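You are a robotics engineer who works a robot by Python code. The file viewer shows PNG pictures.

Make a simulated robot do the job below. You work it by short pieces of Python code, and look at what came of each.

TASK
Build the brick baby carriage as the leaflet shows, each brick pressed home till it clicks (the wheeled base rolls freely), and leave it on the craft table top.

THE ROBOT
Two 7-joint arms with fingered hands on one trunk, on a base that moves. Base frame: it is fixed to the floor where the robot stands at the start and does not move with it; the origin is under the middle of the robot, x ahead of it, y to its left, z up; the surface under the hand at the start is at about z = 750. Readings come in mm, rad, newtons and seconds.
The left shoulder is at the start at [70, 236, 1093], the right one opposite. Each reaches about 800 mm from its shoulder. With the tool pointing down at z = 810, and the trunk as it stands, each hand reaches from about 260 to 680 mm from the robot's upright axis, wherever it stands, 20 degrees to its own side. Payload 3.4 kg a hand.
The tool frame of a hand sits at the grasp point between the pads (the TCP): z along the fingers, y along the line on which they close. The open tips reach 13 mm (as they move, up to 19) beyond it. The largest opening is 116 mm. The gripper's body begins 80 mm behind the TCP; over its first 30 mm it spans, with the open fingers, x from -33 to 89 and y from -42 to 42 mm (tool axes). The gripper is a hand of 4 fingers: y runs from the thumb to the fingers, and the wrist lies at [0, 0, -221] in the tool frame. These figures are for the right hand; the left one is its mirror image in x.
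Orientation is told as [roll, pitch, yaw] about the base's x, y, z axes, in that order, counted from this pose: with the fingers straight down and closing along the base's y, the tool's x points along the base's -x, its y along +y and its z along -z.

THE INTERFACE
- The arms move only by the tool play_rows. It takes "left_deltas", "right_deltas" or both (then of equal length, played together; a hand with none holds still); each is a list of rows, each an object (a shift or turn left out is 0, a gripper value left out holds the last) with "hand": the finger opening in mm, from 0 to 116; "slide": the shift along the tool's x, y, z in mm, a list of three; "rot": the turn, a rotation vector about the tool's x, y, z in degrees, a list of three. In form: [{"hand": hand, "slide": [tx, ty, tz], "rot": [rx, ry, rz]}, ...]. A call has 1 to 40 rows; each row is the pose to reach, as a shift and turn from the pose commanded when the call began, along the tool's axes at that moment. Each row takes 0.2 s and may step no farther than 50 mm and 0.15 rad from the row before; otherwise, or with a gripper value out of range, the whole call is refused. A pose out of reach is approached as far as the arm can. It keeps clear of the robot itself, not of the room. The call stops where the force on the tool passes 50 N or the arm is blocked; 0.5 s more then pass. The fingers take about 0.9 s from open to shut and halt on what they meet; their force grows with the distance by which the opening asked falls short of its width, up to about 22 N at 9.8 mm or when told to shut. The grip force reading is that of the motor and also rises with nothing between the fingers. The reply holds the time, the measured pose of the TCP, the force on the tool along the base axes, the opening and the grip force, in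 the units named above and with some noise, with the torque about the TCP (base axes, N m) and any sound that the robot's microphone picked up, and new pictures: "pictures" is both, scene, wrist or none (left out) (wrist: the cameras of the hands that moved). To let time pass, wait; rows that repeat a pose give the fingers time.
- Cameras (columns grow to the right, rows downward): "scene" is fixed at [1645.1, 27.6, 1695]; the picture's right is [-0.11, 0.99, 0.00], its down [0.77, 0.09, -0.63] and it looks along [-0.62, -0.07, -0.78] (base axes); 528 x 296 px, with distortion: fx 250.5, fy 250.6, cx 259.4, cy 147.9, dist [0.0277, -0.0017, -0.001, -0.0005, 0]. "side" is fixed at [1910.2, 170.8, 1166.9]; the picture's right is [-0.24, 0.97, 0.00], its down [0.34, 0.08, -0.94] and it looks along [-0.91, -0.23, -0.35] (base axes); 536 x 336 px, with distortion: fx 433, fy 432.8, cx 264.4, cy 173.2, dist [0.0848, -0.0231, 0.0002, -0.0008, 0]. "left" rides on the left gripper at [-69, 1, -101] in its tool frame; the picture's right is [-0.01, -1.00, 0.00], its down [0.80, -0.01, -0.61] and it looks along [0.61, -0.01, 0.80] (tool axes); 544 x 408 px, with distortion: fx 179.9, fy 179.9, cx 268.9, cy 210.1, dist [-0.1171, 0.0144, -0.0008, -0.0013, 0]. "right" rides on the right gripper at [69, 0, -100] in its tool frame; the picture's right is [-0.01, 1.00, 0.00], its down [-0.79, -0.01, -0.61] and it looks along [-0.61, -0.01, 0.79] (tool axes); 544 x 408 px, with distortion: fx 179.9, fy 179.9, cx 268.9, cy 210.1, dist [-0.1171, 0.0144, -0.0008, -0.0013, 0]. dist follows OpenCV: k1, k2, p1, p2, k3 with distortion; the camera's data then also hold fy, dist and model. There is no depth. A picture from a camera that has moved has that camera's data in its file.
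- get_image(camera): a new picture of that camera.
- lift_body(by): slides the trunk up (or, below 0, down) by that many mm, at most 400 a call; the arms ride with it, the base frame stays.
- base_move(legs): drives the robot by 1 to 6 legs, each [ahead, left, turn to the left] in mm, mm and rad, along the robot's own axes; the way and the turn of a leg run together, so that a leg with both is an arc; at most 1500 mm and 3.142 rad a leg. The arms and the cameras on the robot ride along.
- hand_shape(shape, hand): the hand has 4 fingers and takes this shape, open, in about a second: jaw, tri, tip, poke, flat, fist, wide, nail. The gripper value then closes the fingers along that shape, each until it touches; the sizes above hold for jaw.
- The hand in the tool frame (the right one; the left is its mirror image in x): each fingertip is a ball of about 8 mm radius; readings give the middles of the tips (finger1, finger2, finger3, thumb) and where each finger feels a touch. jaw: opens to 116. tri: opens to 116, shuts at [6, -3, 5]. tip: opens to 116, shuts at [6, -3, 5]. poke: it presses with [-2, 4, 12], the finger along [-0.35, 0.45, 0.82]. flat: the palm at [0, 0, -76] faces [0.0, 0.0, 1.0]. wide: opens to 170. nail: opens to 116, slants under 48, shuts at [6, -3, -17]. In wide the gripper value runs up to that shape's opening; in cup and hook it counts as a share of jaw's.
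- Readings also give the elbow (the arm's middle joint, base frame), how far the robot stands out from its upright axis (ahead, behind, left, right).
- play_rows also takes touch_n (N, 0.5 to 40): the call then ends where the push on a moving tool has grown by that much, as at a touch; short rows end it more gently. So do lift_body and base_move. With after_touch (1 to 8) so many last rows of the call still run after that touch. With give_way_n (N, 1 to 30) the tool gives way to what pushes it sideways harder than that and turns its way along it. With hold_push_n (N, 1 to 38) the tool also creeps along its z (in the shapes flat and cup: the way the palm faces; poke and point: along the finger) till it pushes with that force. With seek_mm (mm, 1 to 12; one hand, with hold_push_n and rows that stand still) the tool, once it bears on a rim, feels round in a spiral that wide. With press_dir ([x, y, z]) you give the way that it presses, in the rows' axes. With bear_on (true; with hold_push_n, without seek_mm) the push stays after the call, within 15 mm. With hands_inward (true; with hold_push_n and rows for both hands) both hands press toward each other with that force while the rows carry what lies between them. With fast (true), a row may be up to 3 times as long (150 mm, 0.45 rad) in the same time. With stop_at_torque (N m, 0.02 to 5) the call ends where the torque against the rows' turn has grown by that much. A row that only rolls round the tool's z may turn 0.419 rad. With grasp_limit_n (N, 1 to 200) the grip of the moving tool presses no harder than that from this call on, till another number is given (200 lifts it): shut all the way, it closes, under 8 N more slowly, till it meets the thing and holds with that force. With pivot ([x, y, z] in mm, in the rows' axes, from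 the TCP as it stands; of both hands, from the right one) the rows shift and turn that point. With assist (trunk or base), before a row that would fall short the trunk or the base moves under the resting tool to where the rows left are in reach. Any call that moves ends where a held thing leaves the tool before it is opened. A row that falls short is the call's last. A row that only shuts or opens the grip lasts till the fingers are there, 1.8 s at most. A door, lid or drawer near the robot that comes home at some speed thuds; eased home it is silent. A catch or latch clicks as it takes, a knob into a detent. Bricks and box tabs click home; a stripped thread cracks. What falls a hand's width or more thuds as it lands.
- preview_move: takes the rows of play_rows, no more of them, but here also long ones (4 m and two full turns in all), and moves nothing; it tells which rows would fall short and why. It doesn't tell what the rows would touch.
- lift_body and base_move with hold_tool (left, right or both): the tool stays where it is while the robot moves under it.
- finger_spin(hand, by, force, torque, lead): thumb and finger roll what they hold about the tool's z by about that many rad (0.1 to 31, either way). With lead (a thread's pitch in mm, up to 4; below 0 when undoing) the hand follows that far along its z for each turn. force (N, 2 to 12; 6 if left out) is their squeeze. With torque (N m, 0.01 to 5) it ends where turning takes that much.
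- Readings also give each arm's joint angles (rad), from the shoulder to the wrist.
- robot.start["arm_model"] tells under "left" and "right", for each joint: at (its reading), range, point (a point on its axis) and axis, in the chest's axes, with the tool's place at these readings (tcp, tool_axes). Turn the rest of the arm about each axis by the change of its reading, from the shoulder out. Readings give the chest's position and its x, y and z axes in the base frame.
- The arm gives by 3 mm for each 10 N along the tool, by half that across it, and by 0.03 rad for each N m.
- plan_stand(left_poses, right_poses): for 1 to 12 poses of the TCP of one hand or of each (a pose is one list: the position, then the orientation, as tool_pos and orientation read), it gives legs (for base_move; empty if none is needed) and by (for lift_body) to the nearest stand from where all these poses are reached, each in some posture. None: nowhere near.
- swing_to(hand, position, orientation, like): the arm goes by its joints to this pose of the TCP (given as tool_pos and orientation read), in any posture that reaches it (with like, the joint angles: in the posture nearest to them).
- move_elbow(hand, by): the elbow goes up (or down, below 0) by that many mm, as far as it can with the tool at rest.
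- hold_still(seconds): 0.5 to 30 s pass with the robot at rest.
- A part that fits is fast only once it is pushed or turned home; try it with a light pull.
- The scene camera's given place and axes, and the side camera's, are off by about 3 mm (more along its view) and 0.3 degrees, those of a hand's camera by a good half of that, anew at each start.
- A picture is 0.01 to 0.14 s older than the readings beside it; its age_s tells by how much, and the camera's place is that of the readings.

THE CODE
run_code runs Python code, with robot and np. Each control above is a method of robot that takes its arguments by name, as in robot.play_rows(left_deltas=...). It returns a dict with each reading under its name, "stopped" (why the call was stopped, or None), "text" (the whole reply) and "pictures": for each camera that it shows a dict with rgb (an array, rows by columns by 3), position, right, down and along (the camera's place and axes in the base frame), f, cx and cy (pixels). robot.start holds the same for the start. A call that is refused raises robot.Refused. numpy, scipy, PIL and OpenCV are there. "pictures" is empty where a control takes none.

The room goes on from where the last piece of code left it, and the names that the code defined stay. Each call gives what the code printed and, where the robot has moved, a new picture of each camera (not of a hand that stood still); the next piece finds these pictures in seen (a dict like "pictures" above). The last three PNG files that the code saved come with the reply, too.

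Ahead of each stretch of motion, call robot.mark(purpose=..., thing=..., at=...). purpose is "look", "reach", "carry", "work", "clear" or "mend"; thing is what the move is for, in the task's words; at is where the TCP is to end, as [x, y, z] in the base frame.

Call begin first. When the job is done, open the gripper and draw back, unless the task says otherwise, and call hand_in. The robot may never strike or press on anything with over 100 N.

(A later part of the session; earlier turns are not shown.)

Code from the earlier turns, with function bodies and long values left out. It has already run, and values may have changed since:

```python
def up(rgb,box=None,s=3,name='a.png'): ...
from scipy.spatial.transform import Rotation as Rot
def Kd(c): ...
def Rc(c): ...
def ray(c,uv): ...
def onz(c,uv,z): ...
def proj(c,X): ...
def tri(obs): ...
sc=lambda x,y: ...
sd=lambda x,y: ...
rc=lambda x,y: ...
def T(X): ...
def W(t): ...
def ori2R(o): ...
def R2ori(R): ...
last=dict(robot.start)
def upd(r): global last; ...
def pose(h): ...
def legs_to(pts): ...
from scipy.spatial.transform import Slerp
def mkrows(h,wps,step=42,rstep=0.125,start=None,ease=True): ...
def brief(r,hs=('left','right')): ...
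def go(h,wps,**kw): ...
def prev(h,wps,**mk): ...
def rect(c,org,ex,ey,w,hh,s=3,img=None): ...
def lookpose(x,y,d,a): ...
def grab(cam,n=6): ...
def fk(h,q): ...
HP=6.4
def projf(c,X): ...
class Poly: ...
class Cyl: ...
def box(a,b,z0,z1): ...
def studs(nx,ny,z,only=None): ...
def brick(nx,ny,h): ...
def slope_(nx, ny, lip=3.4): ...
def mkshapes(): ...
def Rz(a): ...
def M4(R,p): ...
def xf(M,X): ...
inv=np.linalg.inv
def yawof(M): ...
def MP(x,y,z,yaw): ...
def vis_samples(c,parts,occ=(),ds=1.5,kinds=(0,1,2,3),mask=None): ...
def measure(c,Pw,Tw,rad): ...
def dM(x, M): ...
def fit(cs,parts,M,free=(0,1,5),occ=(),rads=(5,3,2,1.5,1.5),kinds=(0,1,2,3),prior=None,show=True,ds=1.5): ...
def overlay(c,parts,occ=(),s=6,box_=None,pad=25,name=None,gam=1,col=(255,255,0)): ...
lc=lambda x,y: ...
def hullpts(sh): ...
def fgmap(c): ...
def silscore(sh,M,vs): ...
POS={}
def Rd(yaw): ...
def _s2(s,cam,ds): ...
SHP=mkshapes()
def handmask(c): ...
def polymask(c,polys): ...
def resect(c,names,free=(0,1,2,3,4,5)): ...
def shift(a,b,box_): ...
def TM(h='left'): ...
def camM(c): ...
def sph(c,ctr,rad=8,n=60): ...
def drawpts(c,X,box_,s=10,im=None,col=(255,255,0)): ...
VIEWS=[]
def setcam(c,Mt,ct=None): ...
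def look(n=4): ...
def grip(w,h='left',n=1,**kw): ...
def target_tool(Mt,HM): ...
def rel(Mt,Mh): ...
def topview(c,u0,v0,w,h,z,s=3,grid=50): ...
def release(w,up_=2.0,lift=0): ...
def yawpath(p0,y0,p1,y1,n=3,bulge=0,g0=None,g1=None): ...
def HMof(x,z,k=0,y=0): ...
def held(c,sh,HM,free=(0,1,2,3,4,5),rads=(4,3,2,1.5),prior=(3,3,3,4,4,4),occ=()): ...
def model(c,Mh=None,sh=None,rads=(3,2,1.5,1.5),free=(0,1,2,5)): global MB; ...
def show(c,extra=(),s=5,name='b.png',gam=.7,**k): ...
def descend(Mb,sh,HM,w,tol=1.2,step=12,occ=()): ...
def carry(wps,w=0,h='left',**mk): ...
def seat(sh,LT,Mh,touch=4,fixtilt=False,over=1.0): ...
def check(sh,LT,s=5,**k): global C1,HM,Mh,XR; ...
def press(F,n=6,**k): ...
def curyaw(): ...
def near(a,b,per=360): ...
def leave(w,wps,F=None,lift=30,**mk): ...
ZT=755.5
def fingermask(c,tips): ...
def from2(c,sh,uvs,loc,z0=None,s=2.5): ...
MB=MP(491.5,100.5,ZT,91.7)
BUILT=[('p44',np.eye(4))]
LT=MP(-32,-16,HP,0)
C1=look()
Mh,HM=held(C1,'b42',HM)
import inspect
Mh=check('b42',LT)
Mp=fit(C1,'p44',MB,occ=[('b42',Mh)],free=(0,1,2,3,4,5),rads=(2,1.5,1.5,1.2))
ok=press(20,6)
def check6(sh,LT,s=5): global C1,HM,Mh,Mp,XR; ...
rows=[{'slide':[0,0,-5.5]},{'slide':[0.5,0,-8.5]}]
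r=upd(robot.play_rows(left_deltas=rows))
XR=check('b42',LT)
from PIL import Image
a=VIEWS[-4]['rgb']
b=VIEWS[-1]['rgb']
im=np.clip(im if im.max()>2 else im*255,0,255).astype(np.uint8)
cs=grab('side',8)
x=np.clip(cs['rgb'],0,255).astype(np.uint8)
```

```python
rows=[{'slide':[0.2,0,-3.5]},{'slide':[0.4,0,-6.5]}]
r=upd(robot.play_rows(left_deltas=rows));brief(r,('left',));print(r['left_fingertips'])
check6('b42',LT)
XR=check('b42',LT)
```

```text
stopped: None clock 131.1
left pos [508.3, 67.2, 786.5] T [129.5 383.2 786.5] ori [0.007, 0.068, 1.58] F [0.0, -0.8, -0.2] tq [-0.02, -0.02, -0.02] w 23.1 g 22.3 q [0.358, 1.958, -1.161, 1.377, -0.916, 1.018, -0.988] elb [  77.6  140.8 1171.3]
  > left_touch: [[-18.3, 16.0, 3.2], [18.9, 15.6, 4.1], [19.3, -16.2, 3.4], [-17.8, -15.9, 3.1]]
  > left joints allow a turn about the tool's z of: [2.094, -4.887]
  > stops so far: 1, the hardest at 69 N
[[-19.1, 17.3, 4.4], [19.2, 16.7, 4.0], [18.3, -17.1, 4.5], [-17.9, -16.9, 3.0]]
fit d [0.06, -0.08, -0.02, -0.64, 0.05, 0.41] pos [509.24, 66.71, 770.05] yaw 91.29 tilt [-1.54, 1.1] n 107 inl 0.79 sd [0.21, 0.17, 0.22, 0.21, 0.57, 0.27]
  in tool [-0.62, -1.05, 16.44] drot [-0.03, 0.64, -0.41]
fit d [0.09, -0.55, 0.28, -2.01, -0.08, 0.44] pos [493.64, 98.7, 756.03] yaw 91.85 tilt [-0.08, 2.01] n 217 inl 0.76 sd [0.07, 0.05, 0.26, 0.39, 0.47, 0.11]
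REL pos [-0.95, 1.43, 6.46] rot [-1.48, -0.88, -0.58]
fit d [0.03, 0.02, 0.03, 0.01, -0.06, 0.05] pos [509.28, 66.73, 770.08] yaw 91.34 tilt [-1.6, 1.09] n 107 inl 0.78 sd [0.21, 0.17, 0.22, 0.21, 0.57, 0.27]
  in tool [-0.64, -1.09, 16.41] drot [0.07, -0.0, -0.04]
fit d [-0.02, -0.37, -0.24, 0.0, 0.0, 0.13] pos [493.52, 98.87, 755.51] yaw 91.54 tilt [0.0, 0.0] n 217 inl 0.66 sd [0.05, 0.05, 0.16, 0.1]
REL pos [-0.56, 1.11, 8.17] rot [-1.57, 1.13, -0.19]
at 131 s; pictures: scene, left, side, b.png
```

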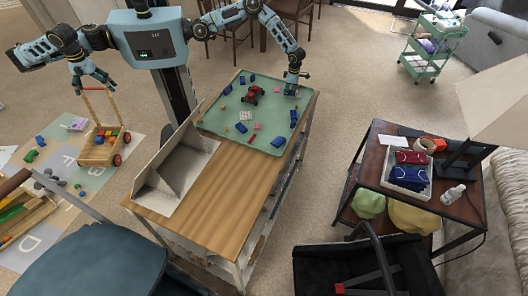

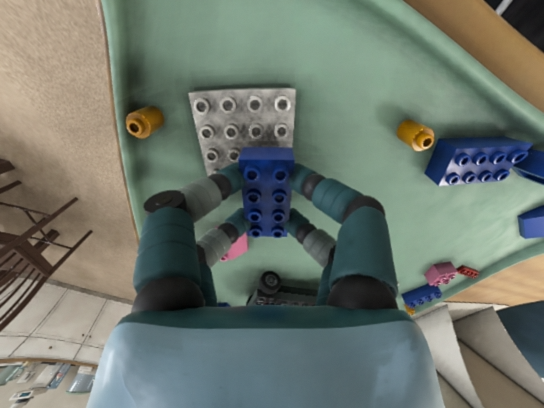

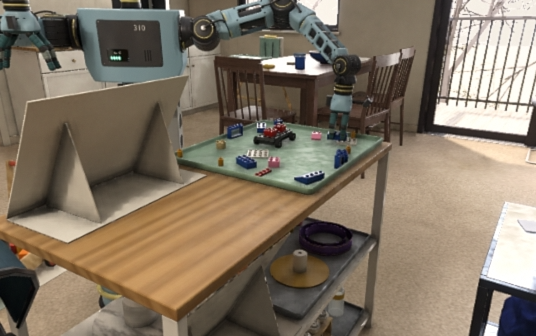

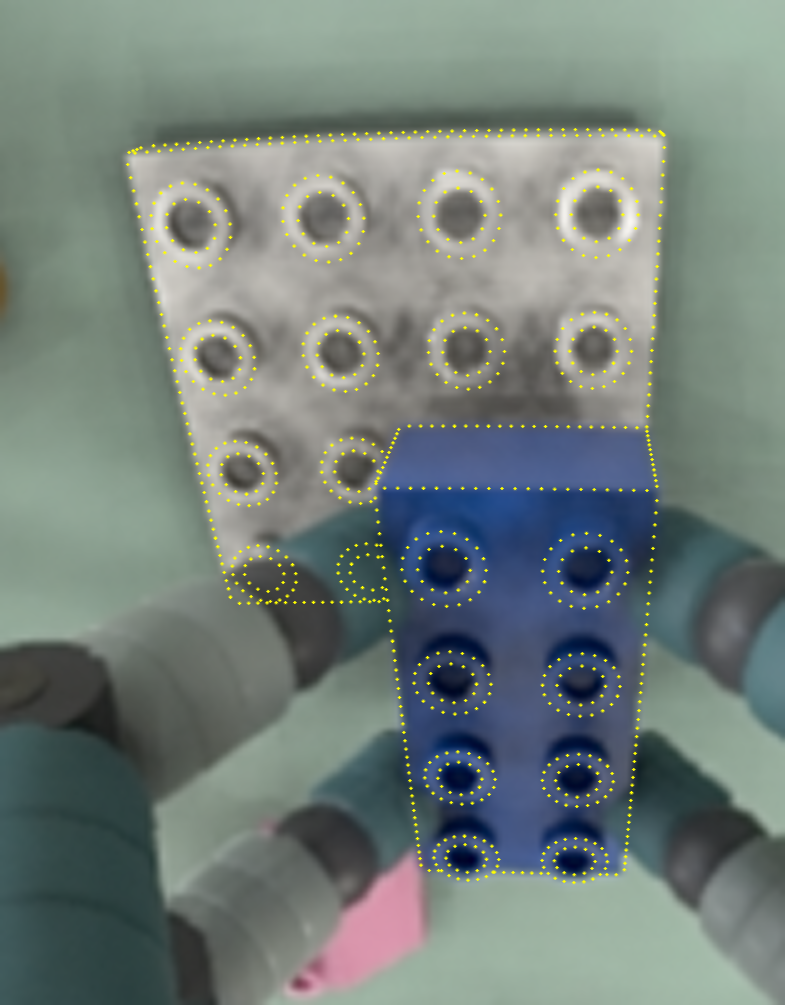

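```python
import cv2
ca=VIEWS[-6];cb=VIEWS[-1]
print(np.round(ca['TM'],3),np.round(cb['TM'],3))
ga=cv2.cvtColor(np.clip(ca['rgb'],0,255).astype(np.uint8),cv2.COLOR_RGB2GRAY);gb=cv2.cvtColor(np.clip(cb['rgb'],0,255).astype(np.uint8),cv2.COLOR_RGB2GRAY)
# residual on known planes
def resid(pts,z):
    out=[]
    for p in pts:
        X=onz(ca,np.array(p,float),z);X=np.array(X).reshape(-1,3)
        cb['R']=Rc(cb);q=projf(cb,X)[0]
        p1,st,e=cv2.calcOpticalFlowPyrLK(ga,gb,np.float32([p]),np.float32([q]),winSize=(21,21),maxLevel=1,flags=cv2.OPTFLOW_USE_INITIAL_FLOW)
        out.append((p,np.round(q,1).tolist(),np.round(p1[0]-q,2).tolist()))
    return out
for o in resid([(60,60),(40,120),(70,170),(80,220)],0):print('floor',o)
for o in resid([(142,124),(415,137),(480,165),(447,283)],768):print('pieces',o)
```

```text
[[  0.   -1.   -0.  508.1]
 [ -1.   -0.    0.   68.2]
 [ -0.    0.   -1.  781.4]
 [  0.    0.    0.    1. ]] [[  0.   -1.   -0.  508.3]
 [ -1.   -0.   -0.1  67.2]
 [  0.1   0.   -1.  786.5]
 [  0.    0.    0.    1. ]]
floor ((60, 60), [46.4, 39.7], [37.88, 24.36])
floor ((40, 120), [33.9, 107.1], [24.63, 31.74])
floor ((70, 170), [69.3, 158.8], [6.35, 13.35])
floor ((80, 220), [81.9, 208.6], [-3.52, 2.96])
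pieces ((142, 124), [142.1, 119.9], [2.19, 2.59])
pieces ((415, 137), [415.0, 132.9], [-0.51, 2.41])
pieces ((480, 165), [479.4, 161.0], [-0.72, 2.15])
pieces ((447, 283), [442.0, 273.2], [-0.3, 0.57])
at 131 s; pictures: none, as the robot has not moved
```

```python
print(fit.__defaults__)
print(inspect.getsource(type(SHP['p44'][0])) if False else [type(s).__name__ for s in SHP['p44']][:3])
for ks in [(0,),(0,1),(4,),(0,1,4)]:
    try:
        print(ks);Mq=fit(C1,'p44',MB,occ=[('b42',Mh)],free=(0,1,2,5),rads=(2,1.5,1.2),kinds=ks);rel(Mq@LT,Mh)
    except Exception as e: print(e)
x=np.clip(C1['rgb'],0,255).astype(np.uint8)
Image.fromarray(x[80:250,175:320]).resize((145*7,170*7),Image.BICUBIC).save('a.png')
overlay(C1,[('p44',MB),('b42',Mh)],s=8,name='b.png',gam=.8,pad=8)
```

```text
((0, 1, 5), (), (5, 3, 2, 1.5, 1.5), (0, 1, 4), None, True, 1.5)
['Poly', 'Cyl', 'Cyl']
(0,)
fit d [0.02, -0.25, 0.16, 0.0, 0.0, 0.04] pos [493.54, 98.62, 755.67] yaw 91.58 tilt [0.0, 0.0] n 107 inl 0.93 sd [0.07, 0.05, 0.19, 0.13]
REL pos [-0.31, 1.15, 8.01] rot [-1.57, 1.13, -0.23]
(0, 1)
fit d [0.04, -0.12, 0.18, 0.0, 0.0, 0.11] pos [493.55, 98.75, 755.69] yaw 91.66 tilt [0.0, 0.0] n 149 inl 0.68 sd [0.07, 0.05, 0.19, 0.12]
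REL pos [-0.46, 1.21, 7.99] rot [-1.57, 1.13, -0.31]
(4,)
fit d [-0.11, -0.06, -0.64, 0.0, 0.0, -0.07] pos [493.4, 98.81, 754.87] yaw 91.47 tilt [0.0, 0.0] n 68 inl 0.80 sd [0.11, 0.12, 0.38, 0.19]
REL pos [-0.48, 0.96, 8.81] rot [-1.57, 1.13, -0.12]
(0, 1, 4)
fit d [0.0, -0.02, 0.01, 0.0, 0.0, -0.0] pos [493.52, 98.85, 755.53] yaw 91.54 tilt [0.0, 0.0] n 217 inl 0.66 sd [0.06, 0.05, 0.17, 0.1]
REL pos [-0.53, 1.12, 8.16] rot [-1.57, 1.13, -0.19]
at 131 s; pictures: a.png, b.png
```

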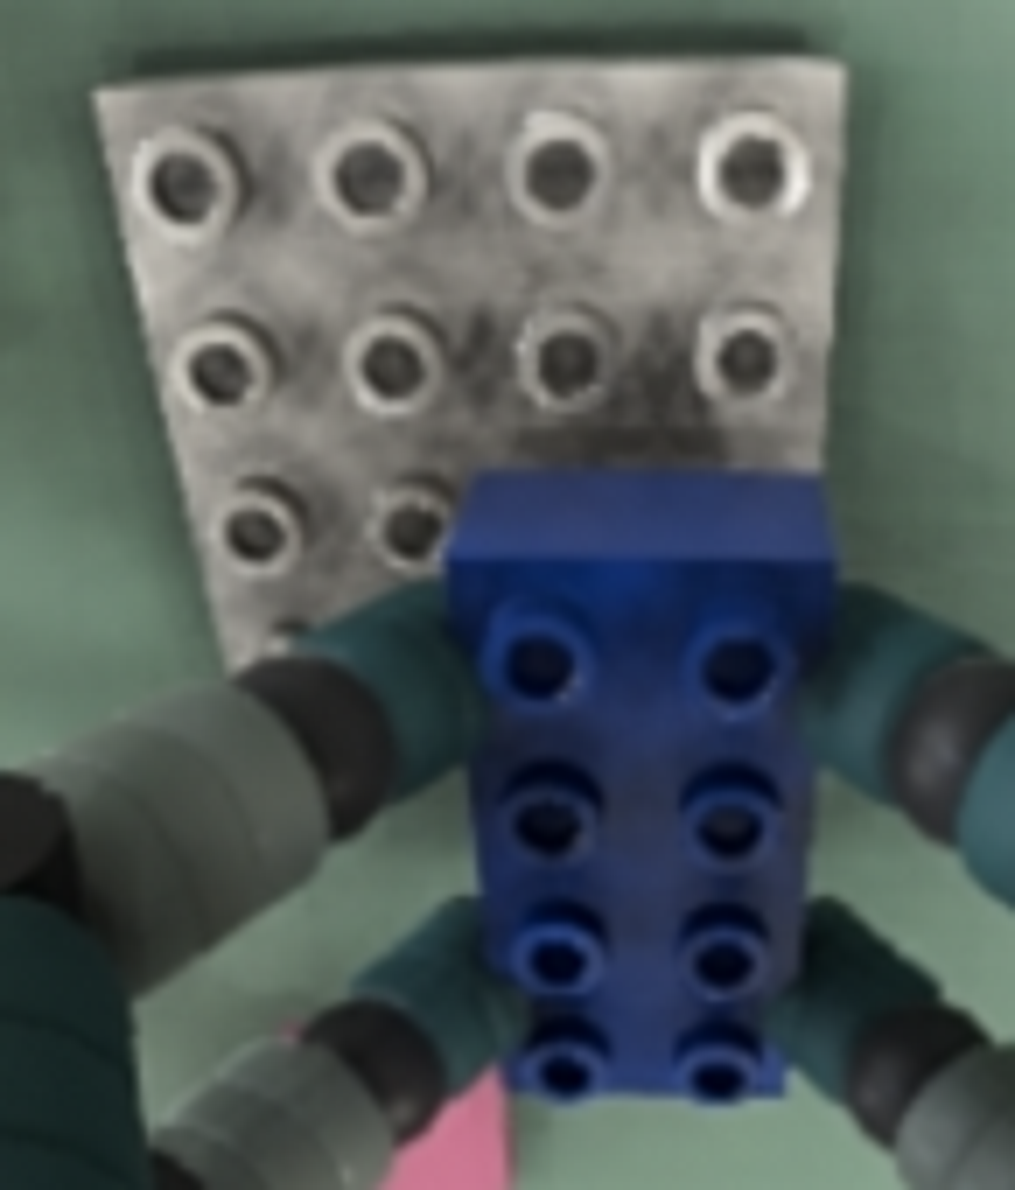

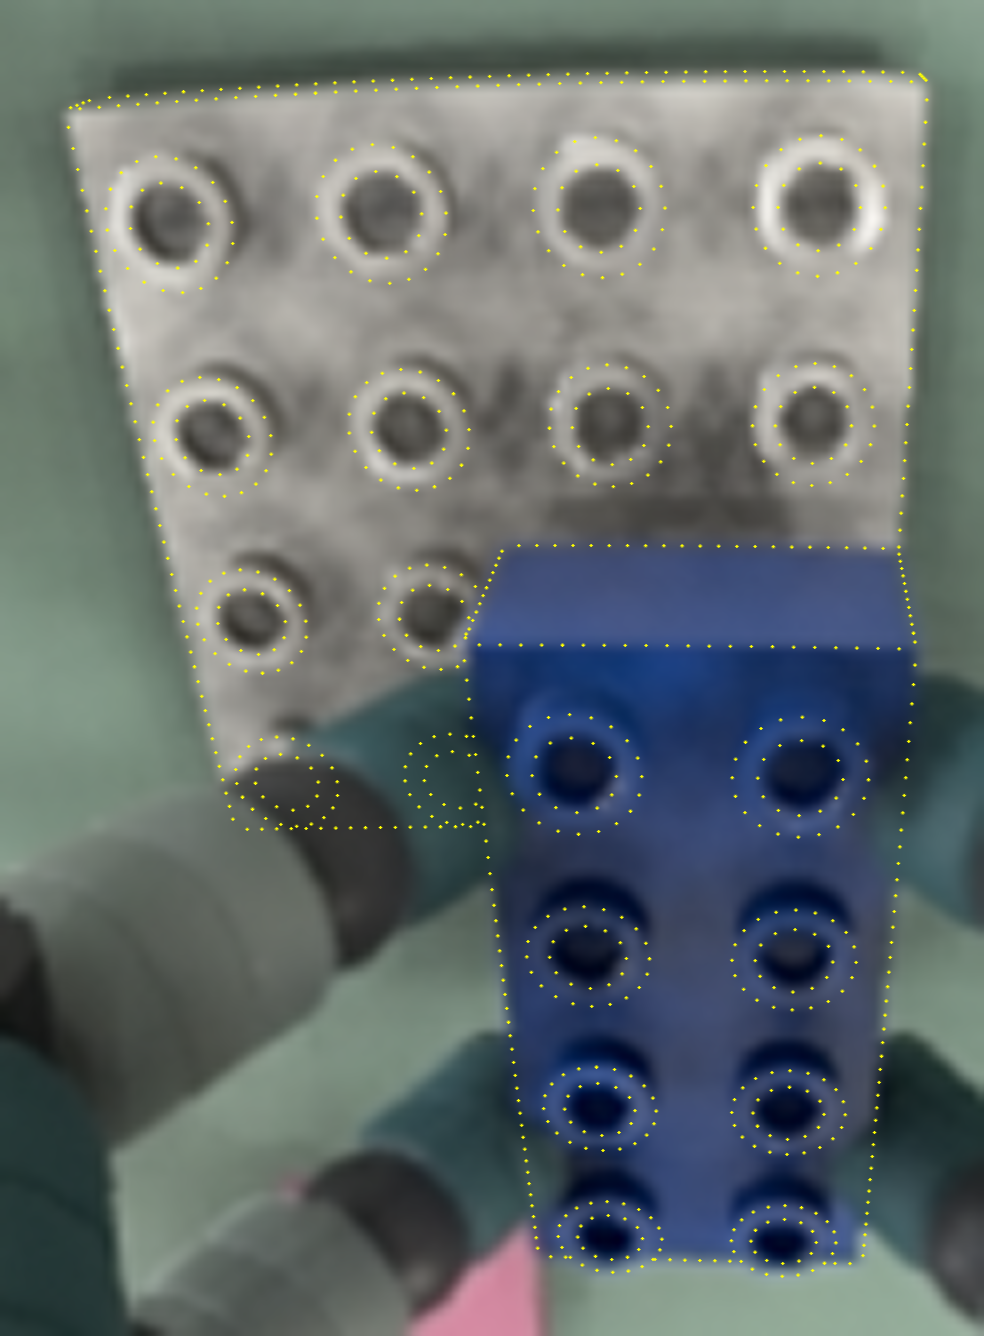

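```python
def nudge(LT,z,rot=(0,0,0),fix=(1,1,1),off=(0,0),n=1,**kw):
    """move the held piece to height z over its seat; fix: share of the tilt/yaw error taken out"""
    Mt=MB@LT;T0=TM();X=inv(Mt)@Mh
    e=np.degrees(Rot.from_matrix(X[:3,:3]).as_rotvec());want=e*(1-np.array(fix))+np.array(rot)*np.array(fix)
    Md=Mt@M4(Rot.from_rotvec(want,degrees=True).as_matrix(),[off[0],off[1],z])
    D=inv(T0)@(Md@inv(Mh)@T0);sl=D[:3,3];rv=np.degrees(Rot.from_matrix(D[:3,:3]).as_rotvec())
    assert np.linalg.norm(sl)<45 and np.linalg.norm(rv)<8,(sl,rv)
    rows=[{'slide':(sl*k/n).tolist(),'rot':(rv*k/n).tolist()} for k in range(1,n+1)]
    print('nudge',np.round(sl,2),np.round(rv,2))
    r=upd(robot.play_rows(left_deltas=rows,**kw));brief(r,('left',));return r
robot.mark(purpose='carry',thing='blue 2x4 brick onto white plate',at=[509.5,67.6,783.5])
nudge(LT,5.5,rot=(0,1.1,0),fix=(.6,1,1))
XR=check('b42',LT)
```

```text
nudge [-0.8 -1.4  2.6] [-0.9 -0.  -0.2]
stopped: None clock 131.7
left pos [508.6, 69.1, 786.0] T [129.2 385.1 786. ] ori [0.029, 0.071, 1.581] F [-0.2, 0.4, 0.5] tq [0.01, 0.01, 0.02] w 23.1 g 22.0 q [0.34, 1.939, -1.133, 1.356, -0.941, 1.038, -0.97] elb [  78.5  146.5 1165.8]
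  > left_touch: [[-19.5, 15.7, 3.8], [19.4, 16.1, 3.8], [19.2, -15.8, 4.4], [-17.8, -16.2, 2.7]]
  > left joints allow a turn about the tool's z of: [2.094, -4.887]
  > stops so far: 1, the hardest at 69 N
fit d [-0.11, 0.0, 0.01, 0.02, 0.27, 0.05] pos [509.1, 68.58, 769.57] yaw 91.39 tilt [-0.07, 1.26] n 105 inl 0.80 sd [0.21, 0.17, 0.22, 0.21, 0.57, 0.27]
  in tool [-0.64, -0.97, 16.4] drot [-0.27, -0.02, -0.07]
fit d [-1.49, 0.11, 1.66, 0.0, 0.0, -0.19] pos [492.02, 98.98, 757.17] yaw 91.35 tilt [0.0, 0.0] n 213 inl 0.69 sd [0.06, 0.04, 0.16, 0.1]
REL pos [1.2, -0.36, 6.0] rot [-0.04, 1.26, 0.04]
at 132 s; pictures: scene, side, b.png
```

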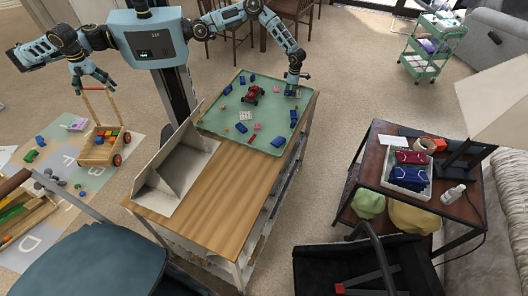

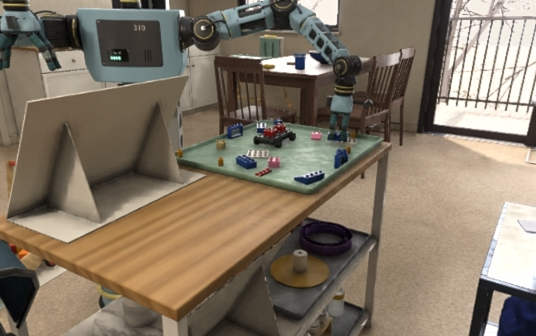

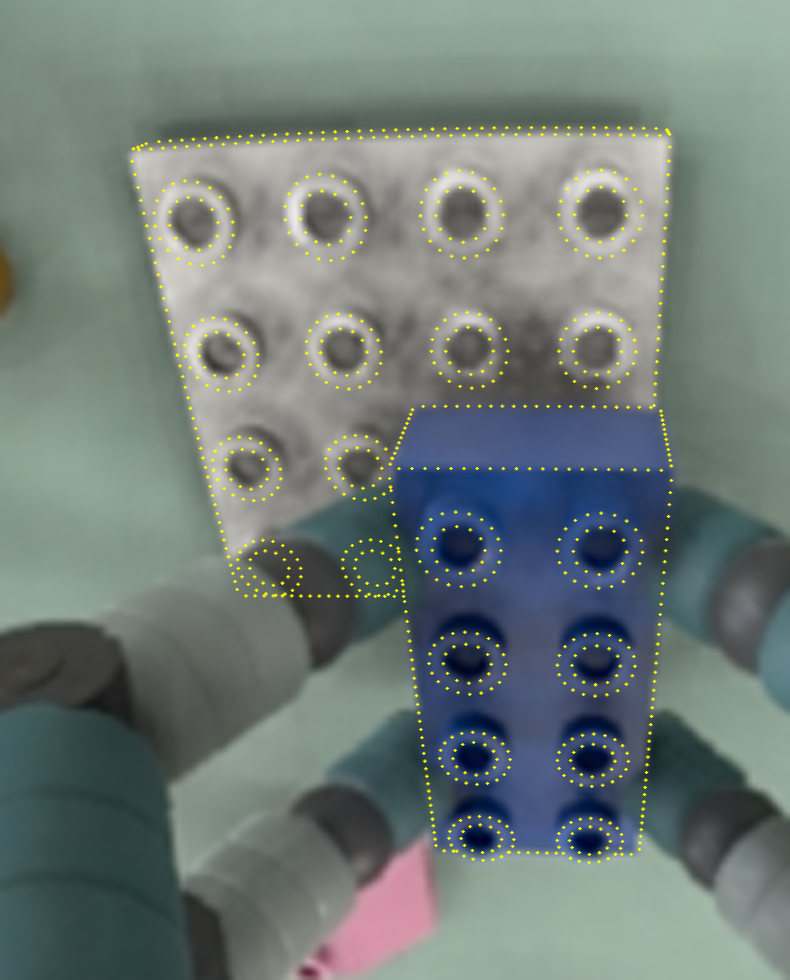

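```python
nudge(LT,3.8,rot=(0,1.2,0),fix=(0,0,0),off=(0.2,-.1),n=2)
XR=check('b42',LT)
```

```text
nudge [0.8 0.2 2.3] [-0. -0. -0.]
stopped: None clock 132.4
left pos [509.7, 68.6, 782.5] T [130.4 385.  782.5] ori [0.029, 0.07, 1.581] F [0.3, 0.7, 0.6] tq [-0.04, 0.0, -0.03] w 23.1 g 22.0 q [0.34, 1.939, -1.138, 1.363, -0.941, 1.03, -0.969] elb [  78.5  146.5 1165.8]
  > left_touch: [[-19.6, 16.1, 3.7], [19.3, 16.4, 3.8], [18.4, -16.5, 4.5], [-18.3, -16.2, 2.6]]
  > left joints allow a turn about the tool's z of: [2.094, -4.887]
  > stops so far: 1, the hardest at 69 N
fit d [0.04, -0.08, -0.05, -0.09, -0.08, -0.03] pos [510.24, 68.01, 766.02] yaw 91.36 tilt [-0.15, 1.28] n 101 inl 0.80 sd [0.21, 0.18, 0.22, 0.22, 0.57, 0.27]
  in tool [-0.56, -1.01, 16.46] drot [0.08, 0.08, 0.04]
fit d [1.43, 0.78, -1.49, 0.0, 0.0, 0.08] pos [493.46, 99.76, 755.68] yaw 91.43 tilt [0.0, 0.0] n 214 inl 0.65 sd [0.06, 0.05, 0.15, 0.1]
REL pos [-0.16, 0.01, 3.94] rot [-0.12, 1.29, -0.07]
at 132 s; pictures: scene, side, b.png
```

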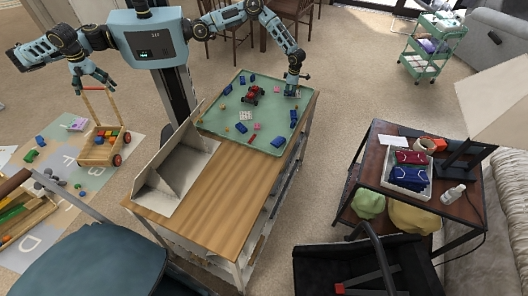

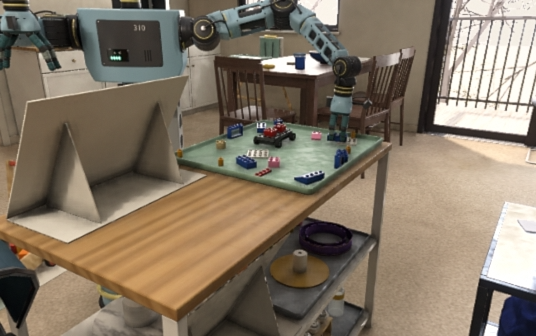

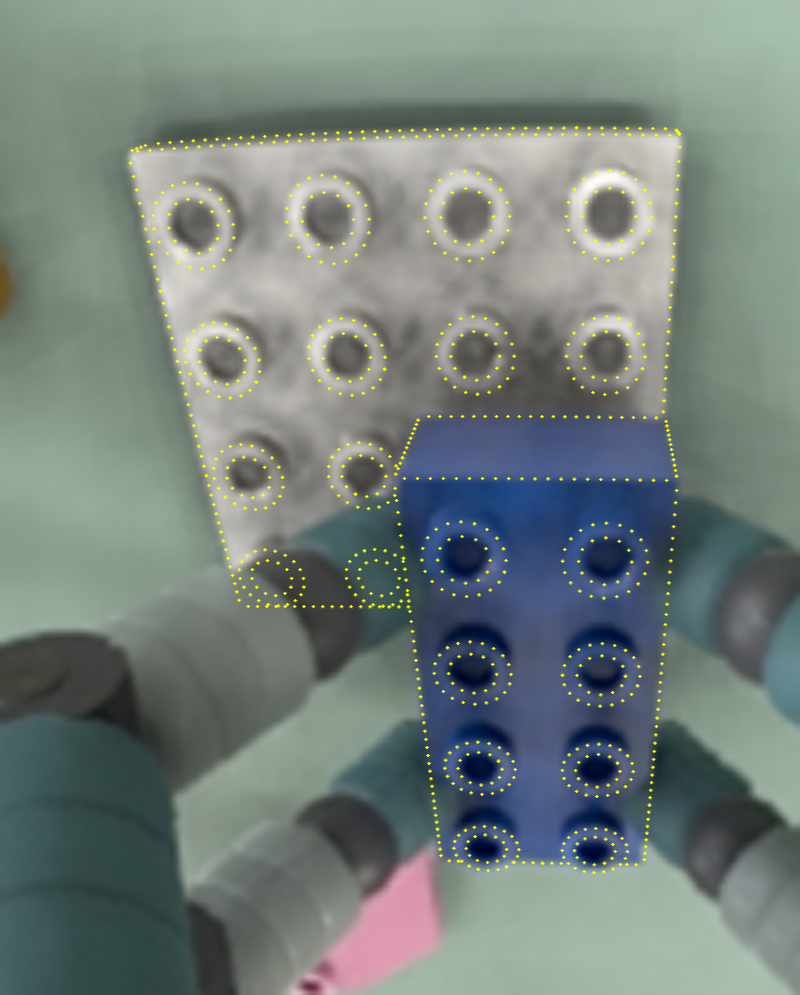

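```python
robot.mark(purpose='work',thing='press blue 2x4 brick onto white plate',at=[509.7,68.6,778.5])
def down(): return [float(x) for x in pose('left')[1].T@np.array([0,0,-1.])]
ok=press(22,8,press_dir=down());print(ok)
XR=check('b42',LT)
```

```text
stopped: None clock 134.1
left pos [509.3, 68.7, 777.3] T [130.  385.  777.3] ori [0.027, 0.056, 1.585] F [-0.5, -0.7, 21.4] tq [0.25, 0.11, 0.03] w 23.3 g 21.9 q [0.332, 1.92, -1.14, 1.354, -0.953, 1.007, -0.958] elb [  80.8  148.7 1161.1]
  > left_mean force: [-0.04, -0.56, 13.59]
  > left_touch: [[-20.0, 16.9, 4.6], [18.6, 16.3, 4.1], [18.3, -16.5, 3.4], [-18.1, -15.7, 3.0]]
  > right_mean force: [-0.11, -0.03, -0.12]
  > left joints allow a turn about the tool's z of: [2.094, -4.887]
  > stops so far: 1, the hardest at 69 N
[[-19.4, 16.7, 3.0], [19.2, 16.7, 4.0], [18.3, -17.1, 4.5], [-17.9, -16.9, 3.0]]
False
fit d [0.04, 0.51, 0.59, 1.8, 0.3, -0.46] pos [509.91, 68.85, 761.4] yaw 91.13 tilt [0.04, -1.32] n 91 inl 0.70 sd [0.21, 0.19, 0.24, 0.26, 0.56, 0.28]
  in tool [-1.04, -1.04, 15.85] drot [-0.3, -1.81, 0.39]
fit d [-0.28, 1.3, 0.16, 0.0, 0.0, -0.51] pos [493.18, 101.06, 755.84] yaw 90.92 tilt [0.0, 0.0] n 214 inl 0.70 sd [0.05, 0.04, 0.14, 0.09]
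REL pos [-0.47, -0.22, -0.85] rot [0.02, -1.32, 0.21]
at 134 s; pictures: scene, right, left, side, b.png
```

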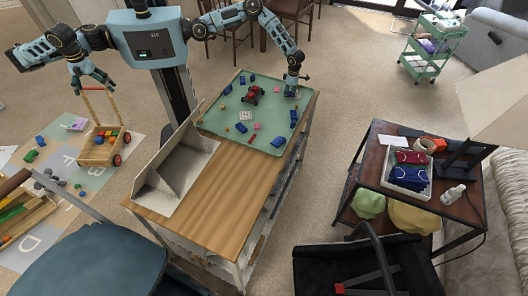

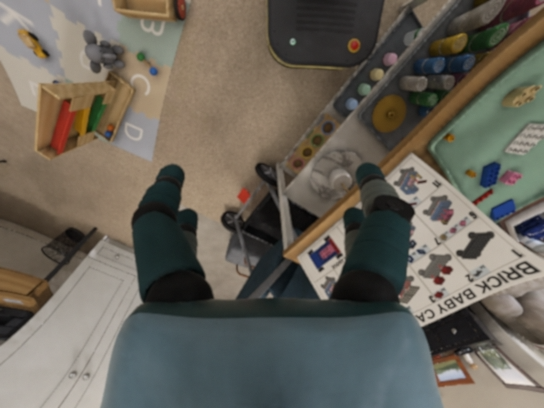

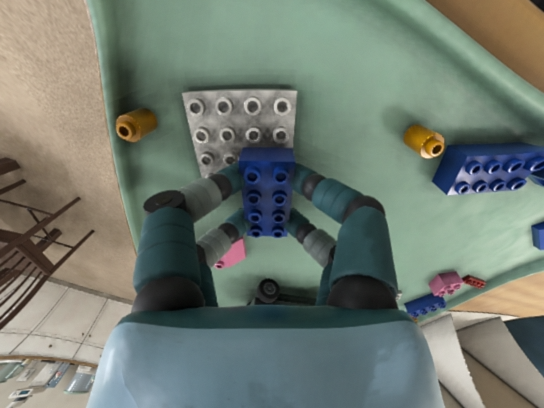

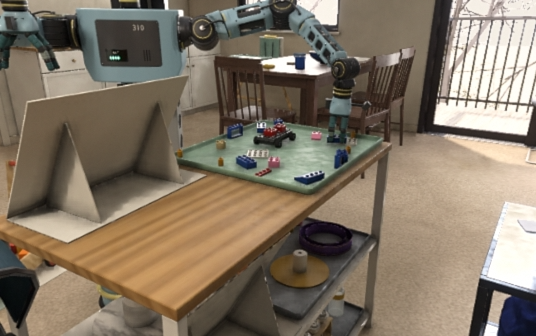

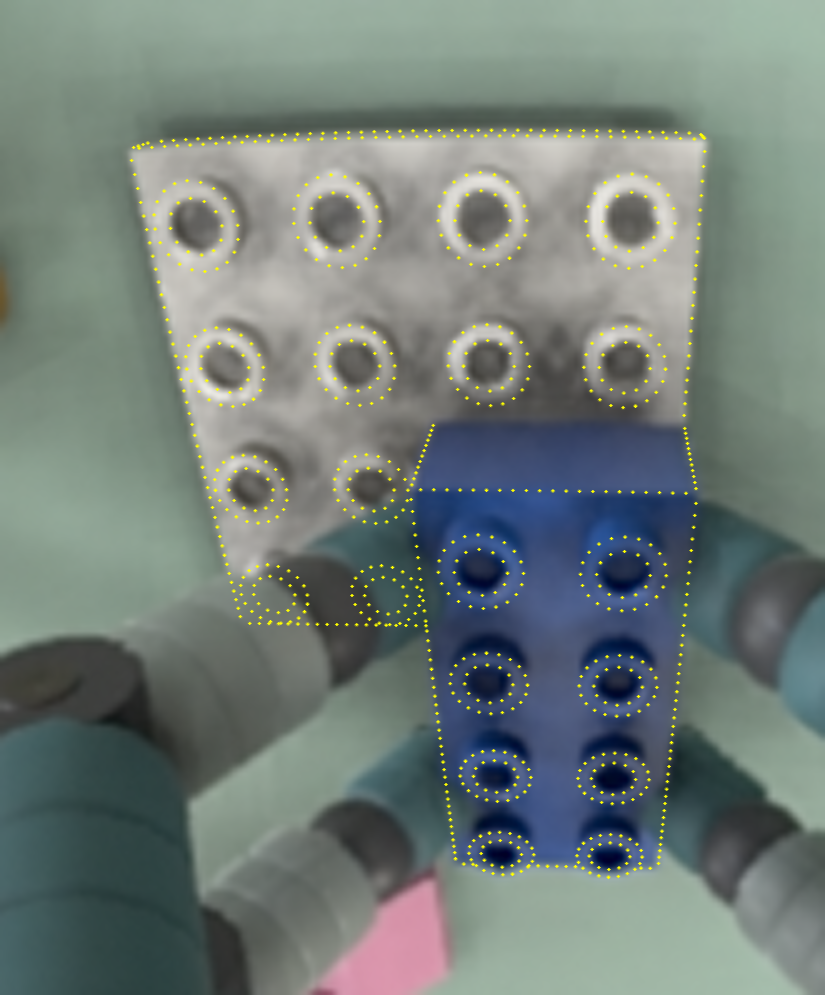

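```python
ok=press(30,6,press_dir=down());print(ok)
print(last['text'])
XR=check('b42',LT)
```

```text
stopped: None clock 135.5
left pos [509.3, 68.7, 777.0] T [130. 385. 777.] ori [0.028, 0.054, 1.584] F [-0.7, -1.1, 30.3] tq [0.24, 0.08, 0.04] w 23.5 g 21.9 q [0.33, 1.915, -1.14, 1.349, -0.955, 1.005, -0.96] elb [  82.5  147.7 1158.5]
  > left_mean force: [-0.08, -1.02, 27.22]
  > left_touch: [[-19.4, 16.8, 5.3], [19.2, 15.1, 3.9], [18.8, -15.0, 4.3], [-17.0, -15.4, 3.2]]
  > right_mean force: [-0.19, -0.08, 0.07]
  > left joints allow a turn about the tool's z of: [2.094, -4.887]
  > stops so far: 1, the hardest at 69 N
[[-19.4, 16.7, 3.0], [19.2, 16.7, 4.0], [18.3, -17.1, 4.5], [-17.9, -16.9, 3.0]]
False
clock: 135.5
left_tool_pos: [509.3, 68.7, 777.0]
left_orientation: [0.028, 0.054, 1.584]
left_force: [-0.7, -1.1, 30.3]
left_mean force: [-0.08, -1.02, 27.22]
left_wrist_torque: [0.24, 0.08, 0.04]
left_gripper_width: 23.5
left_grasp_force: 21.9
left_shape: jaw
left_fingertips: [[-19.4, 16.7, 3.0], [19.2, 16.7, 4.0], [18.3, -17.1, 4.5], [-17.9, -16.9, 3.0]]
left_touch: [[-19.4, 16.8, 5.3], [19.2, 15.1, 3.9], [18.8, -15.0, 4.3], [-17.0, -15.4, 3.2]]
left_joint angles: [0.33, 1.915, -1.14, 1.349, -0.955, 1.005, -0.96]
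left_elbow: [389.7, -141.7, 1158.5]
right_tool_pos: [872.6, -748.0, 1018.1]
right_orientation: [0.004, 0.0, 0.29]
right_force: [-0.5, -0.1, 0.7]
right_mean force: [-0.19, -0.08, 0.07]
right_wrist_torque: [0.01, 0.03, 0.01]
right_gripper_width: 115.8
right_grasp_force: 0.2
right_shape: jaw
right_fingertips: [[18.9, 65.8, 4.6], [-18.6, 66.7, 5.3], [-18.7, -66.8, 6.2], [19.4, -65.5, 4.9]]
right_joint angles: [1.539, 1.037, -1.004, 2.187, -1.25, 2.014, 2.789]
right_elbow: [824.7, -1013.3, 1103.2]
left joints allow a turn about the tool's z of: [2.094, -4.887]
trunk travel left (down, up): [-599.0, 341.0]
robot x, y, heading: [476.7, -639.6, 0.289]
stands out: [395.0, 263.0, 767.0, 535.0]
chest position: [477.0, -643.1, 1091.6]
chest axes: [[0.9583, 0.2858, 0.0003], [-0.2858, 0.9583, 0.0041], [0.0009, -0.004, 1.0]]
stops so far: 1, the hardest at 69 N
fit d [0.01, 0.08, 0.51, -0.21, -0.05, -0.2] pos [509.91, 68.96, 761.61] yaw 90.87 tilt [0.05, -1.22] n 90 inl 0.77 sd [0.21, 0.19, 0.24, 0.24, 0.54, 0.29]
  in tool [-1.09, -1.04, 15.33] drot [0.04, 0.21, 0.21]
fit d [0.06, 0.1, 0.07, 0.0, 0.0, -0.06] pos [493.23, 101.17, 755.91] yaw 90.86 tilt [0.0, 0.0] n 214 inl 0.68 sd [0.05, 0.04, 0.14, 0.09]
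REL pos [-0.45, -0.19, -0.7] rot [0.03, -1.22, 0.02]
at 136 s; pictures: scene, side, b.png
```

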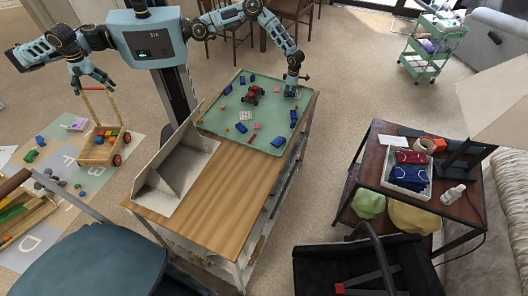

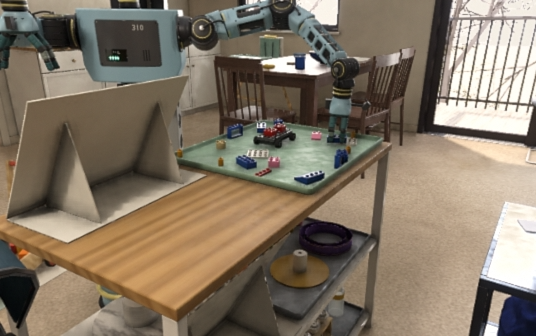

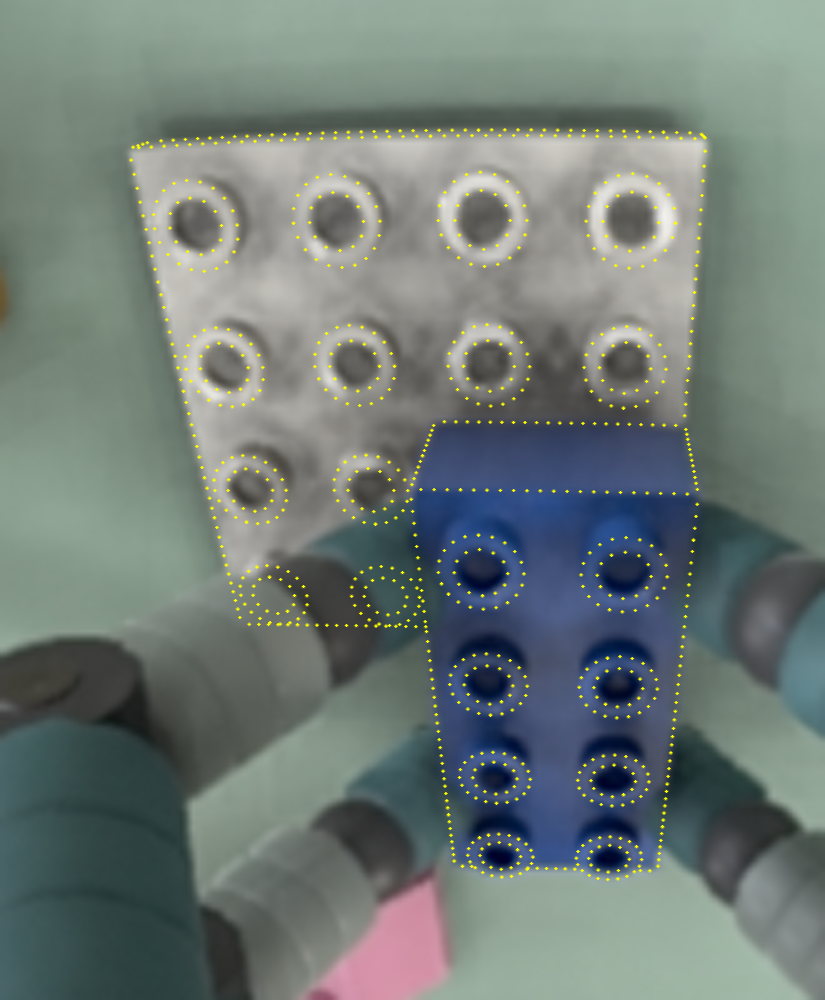

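```python
rows=[{'rot':[0,a,0]} for a in (.8,1.6,2.4,3.0,3.0,3.0)]
r=upd(robot.play_rows(left_deltas=rows,hold_push_n=26,press_dir=down(),pivot=[-8,0,15.3]));brief(r,('left',));print(r['left_fingertips'])
XR=check('b42',LT)
```

```text
stopped: None clock 136.9
left pos [509.3, 69.1, 777.3] T [129.9 385.4 777.3] ori [0.028, 0.096, 1.588] F [0.4, -1.0, 26.0] tq [0.48, 0.21, 0.02] w 23.9 g 21.8 q [0.335, 1.883, -1.124, 1.286, -0.935, 1.075, -0.991] elb [  82.   150.9 1153.7]
  > left_mean force: [0.58, -1.2, 26.13]
  > left_touch: [[-20.5, 17.3, 5.2], [19.6, 16.0, 3.8], [18.7, -15.8, 3.1], [-17.2, -16.2, 2.8]]
  > right_mean force: [0.19, 0.1, 0.09]
  > left joints allow a turn about the tool's z of: [1.92, -4.887]
  > heard: click
  > stops so far: 1, the hardest at 69 N
[[-19.0, 15.7, 3.4], [19.2, 16.7, 4.0], [18.3, -17.1, 4.5], [-17.9, -16.9, 3.0]]
fit d [0.03, 0.01, -0.42, 1.0, 0.36, -0.03] pos [509.95, 68.73, 761.49] yaw 91.08 tilt [0.37, 0.18] n 88 inl 0.73 sd [0.21, 0.21, 0.24, 0.25, 0.57, 0.3]
  in tool [-1.14, -1.08, 15.75] drot [-0.35, -1.01, -0.03]
fit d [0.04, -0.01, 0.06, 0.0, 0.0, 0.01] pos [493.28, 101.15, 755.97] yaw 90.87 tilt [0.0, 0.0] n 215 inl 0.72 sd [0.05, 0.04, 0.13, 0.08]
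REL pos [-0.67, -0.18, -0.89] rot [0.38, 0.18, 0.21]
at 137 s; pictures: scene, side, b.png
```

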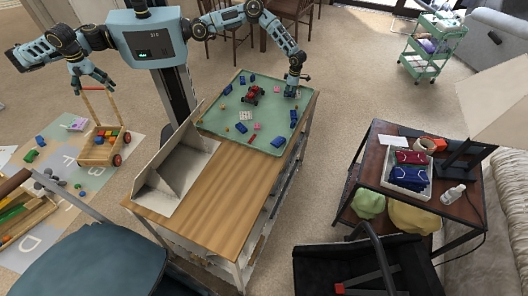

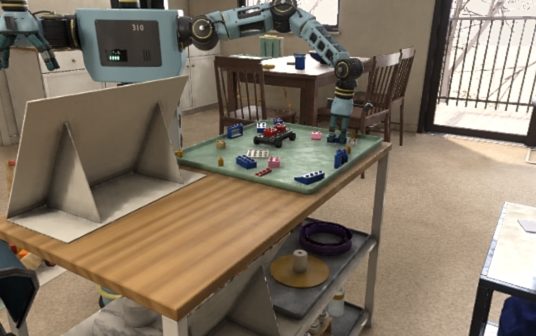

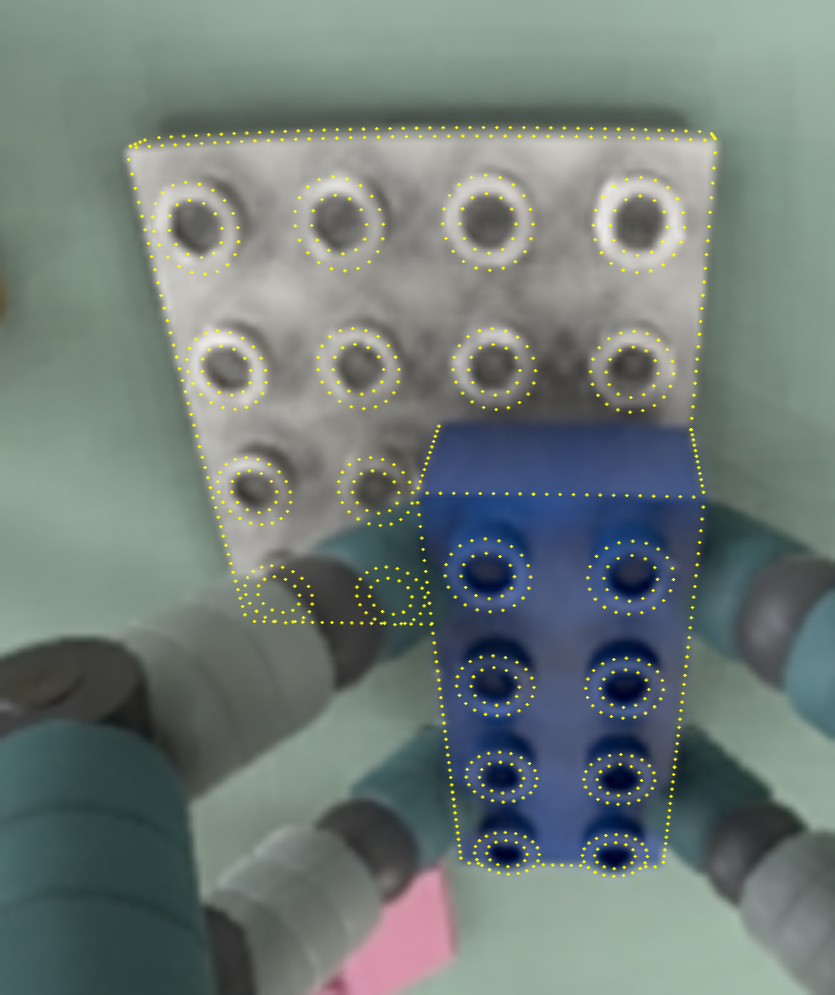

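```python
print(POS['whiteB'] if 'whiteB' in POS else POS.keys())
def union(parts):
    return [(s,L) for s,L in parts]
ASM=[('b42',np.eye(4)),('p44',MP(32,16,-HP,0))]
def wparts(parts,M): return [(s,M@L) for s,L in parts]
MWB=MP(696.3,-152.2,ZT,102)
LT=MP(32,-16,HP,0)
pt,Rt=target_tool(MWB@LT,HM)
p0,R0_=pose('left')
print(pt,p0)
wps=[(p0+[0,0,30],R0_),(p0+[12,-12,62],R0_),((p0+pt)/2+[0,0,76],Slerp([0,1],Rot.from_matrix([R0_,Rt]))(.5).as_matrix()),(pt+[-10,10,58],Rt),(pt+[0,0,40],Rt)]
prev('left',wps)
robot.mark(purpose='carry',thing='blue 2x4 brick with white plate onto the second white plate',at=[float(x) for x in pt])
rows=[{'slide':[0.5,0,-6]},{'slide':[1.2,0,-13]}]+[x for x in mkrows('left',wps,step=32) if -x['slide'][2]>16]
r=upd(robot.play_rows(left_deltas=rows));brief(r,('left',))
C1=look()
Mh=fit(C1,ASM,C1['TM']@HM,free=(0,1,2,3,4,5),rads=(4,3,2,1.5),prior=(3,3,3,4,4,4));HM=inv(C1['TM'])@Mh
print(np.round(HM,3))
overlay(C1,wparts(ASM,Mh)+[('p44',MWB)],s=5,name='b.png',gam=.8)
```

```text
[[   1.    -0.2    0.   696.3]
 [   0.2    1.     0.  -152.2]
 [   0.     0.     1.   755.5]
 [   0.     0.     0.     1. ]]
[ 704.5 -117.4  777.7] [509.3  69.1 777.3]
every row is in reach
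left fingertips at the last pose, as now bent (base frame): [[684.0, -102.0, 804.0], [691.0, -140.0, 808.0], [724.0, -133.0, 807.0], [717.0, -97.0, 804.0]]
stopped: None clock 140.1
left pos [704.1, -117.2, 810.1] T [373.3 269.7 810.1] ori [0.025, 0.118, 1.775] F [0.4, 1.3, 0.0] tq [0.0, 0.03, 0.01] w 23.3 g 22.0 q [-0.066, 1.864, -0.326, 1.902, -1.267, 1.119, 0.106] elb [ 117.6  173.3 1157. ]
  > left_touch: [[-18.5, 15.8, 4.5], [19.0, 16.4, 3.4], [19.2, -16.2, 4.4], [-18.1, -15.9, 3.4]]
  > left joints allow a turn about the tool's z of: [3.142, -3.491]
  > heard: pop
  > stops so far: 1, the hardest at 69 N
fit d [-0.42, 0.4, 0.01, -1.1, -0.47, 0.11] pos [704.5, -117.37, 794.31] yaw 101.90 tilt [-0.56, 2.55] n 315 inl 0.69 sd [0.06, 0.06, 0.13, 0.16, 0.16, 0.09]
[[-1.   0.   0.1 -1.6]
 [ 0.   1.   0.  -0.7]
 [-0.1  0.  -1.  15.7]
 [ 0.   0.   0.   1. ]]
at 140 s; pictures: scene, right, left, side, b.png
```

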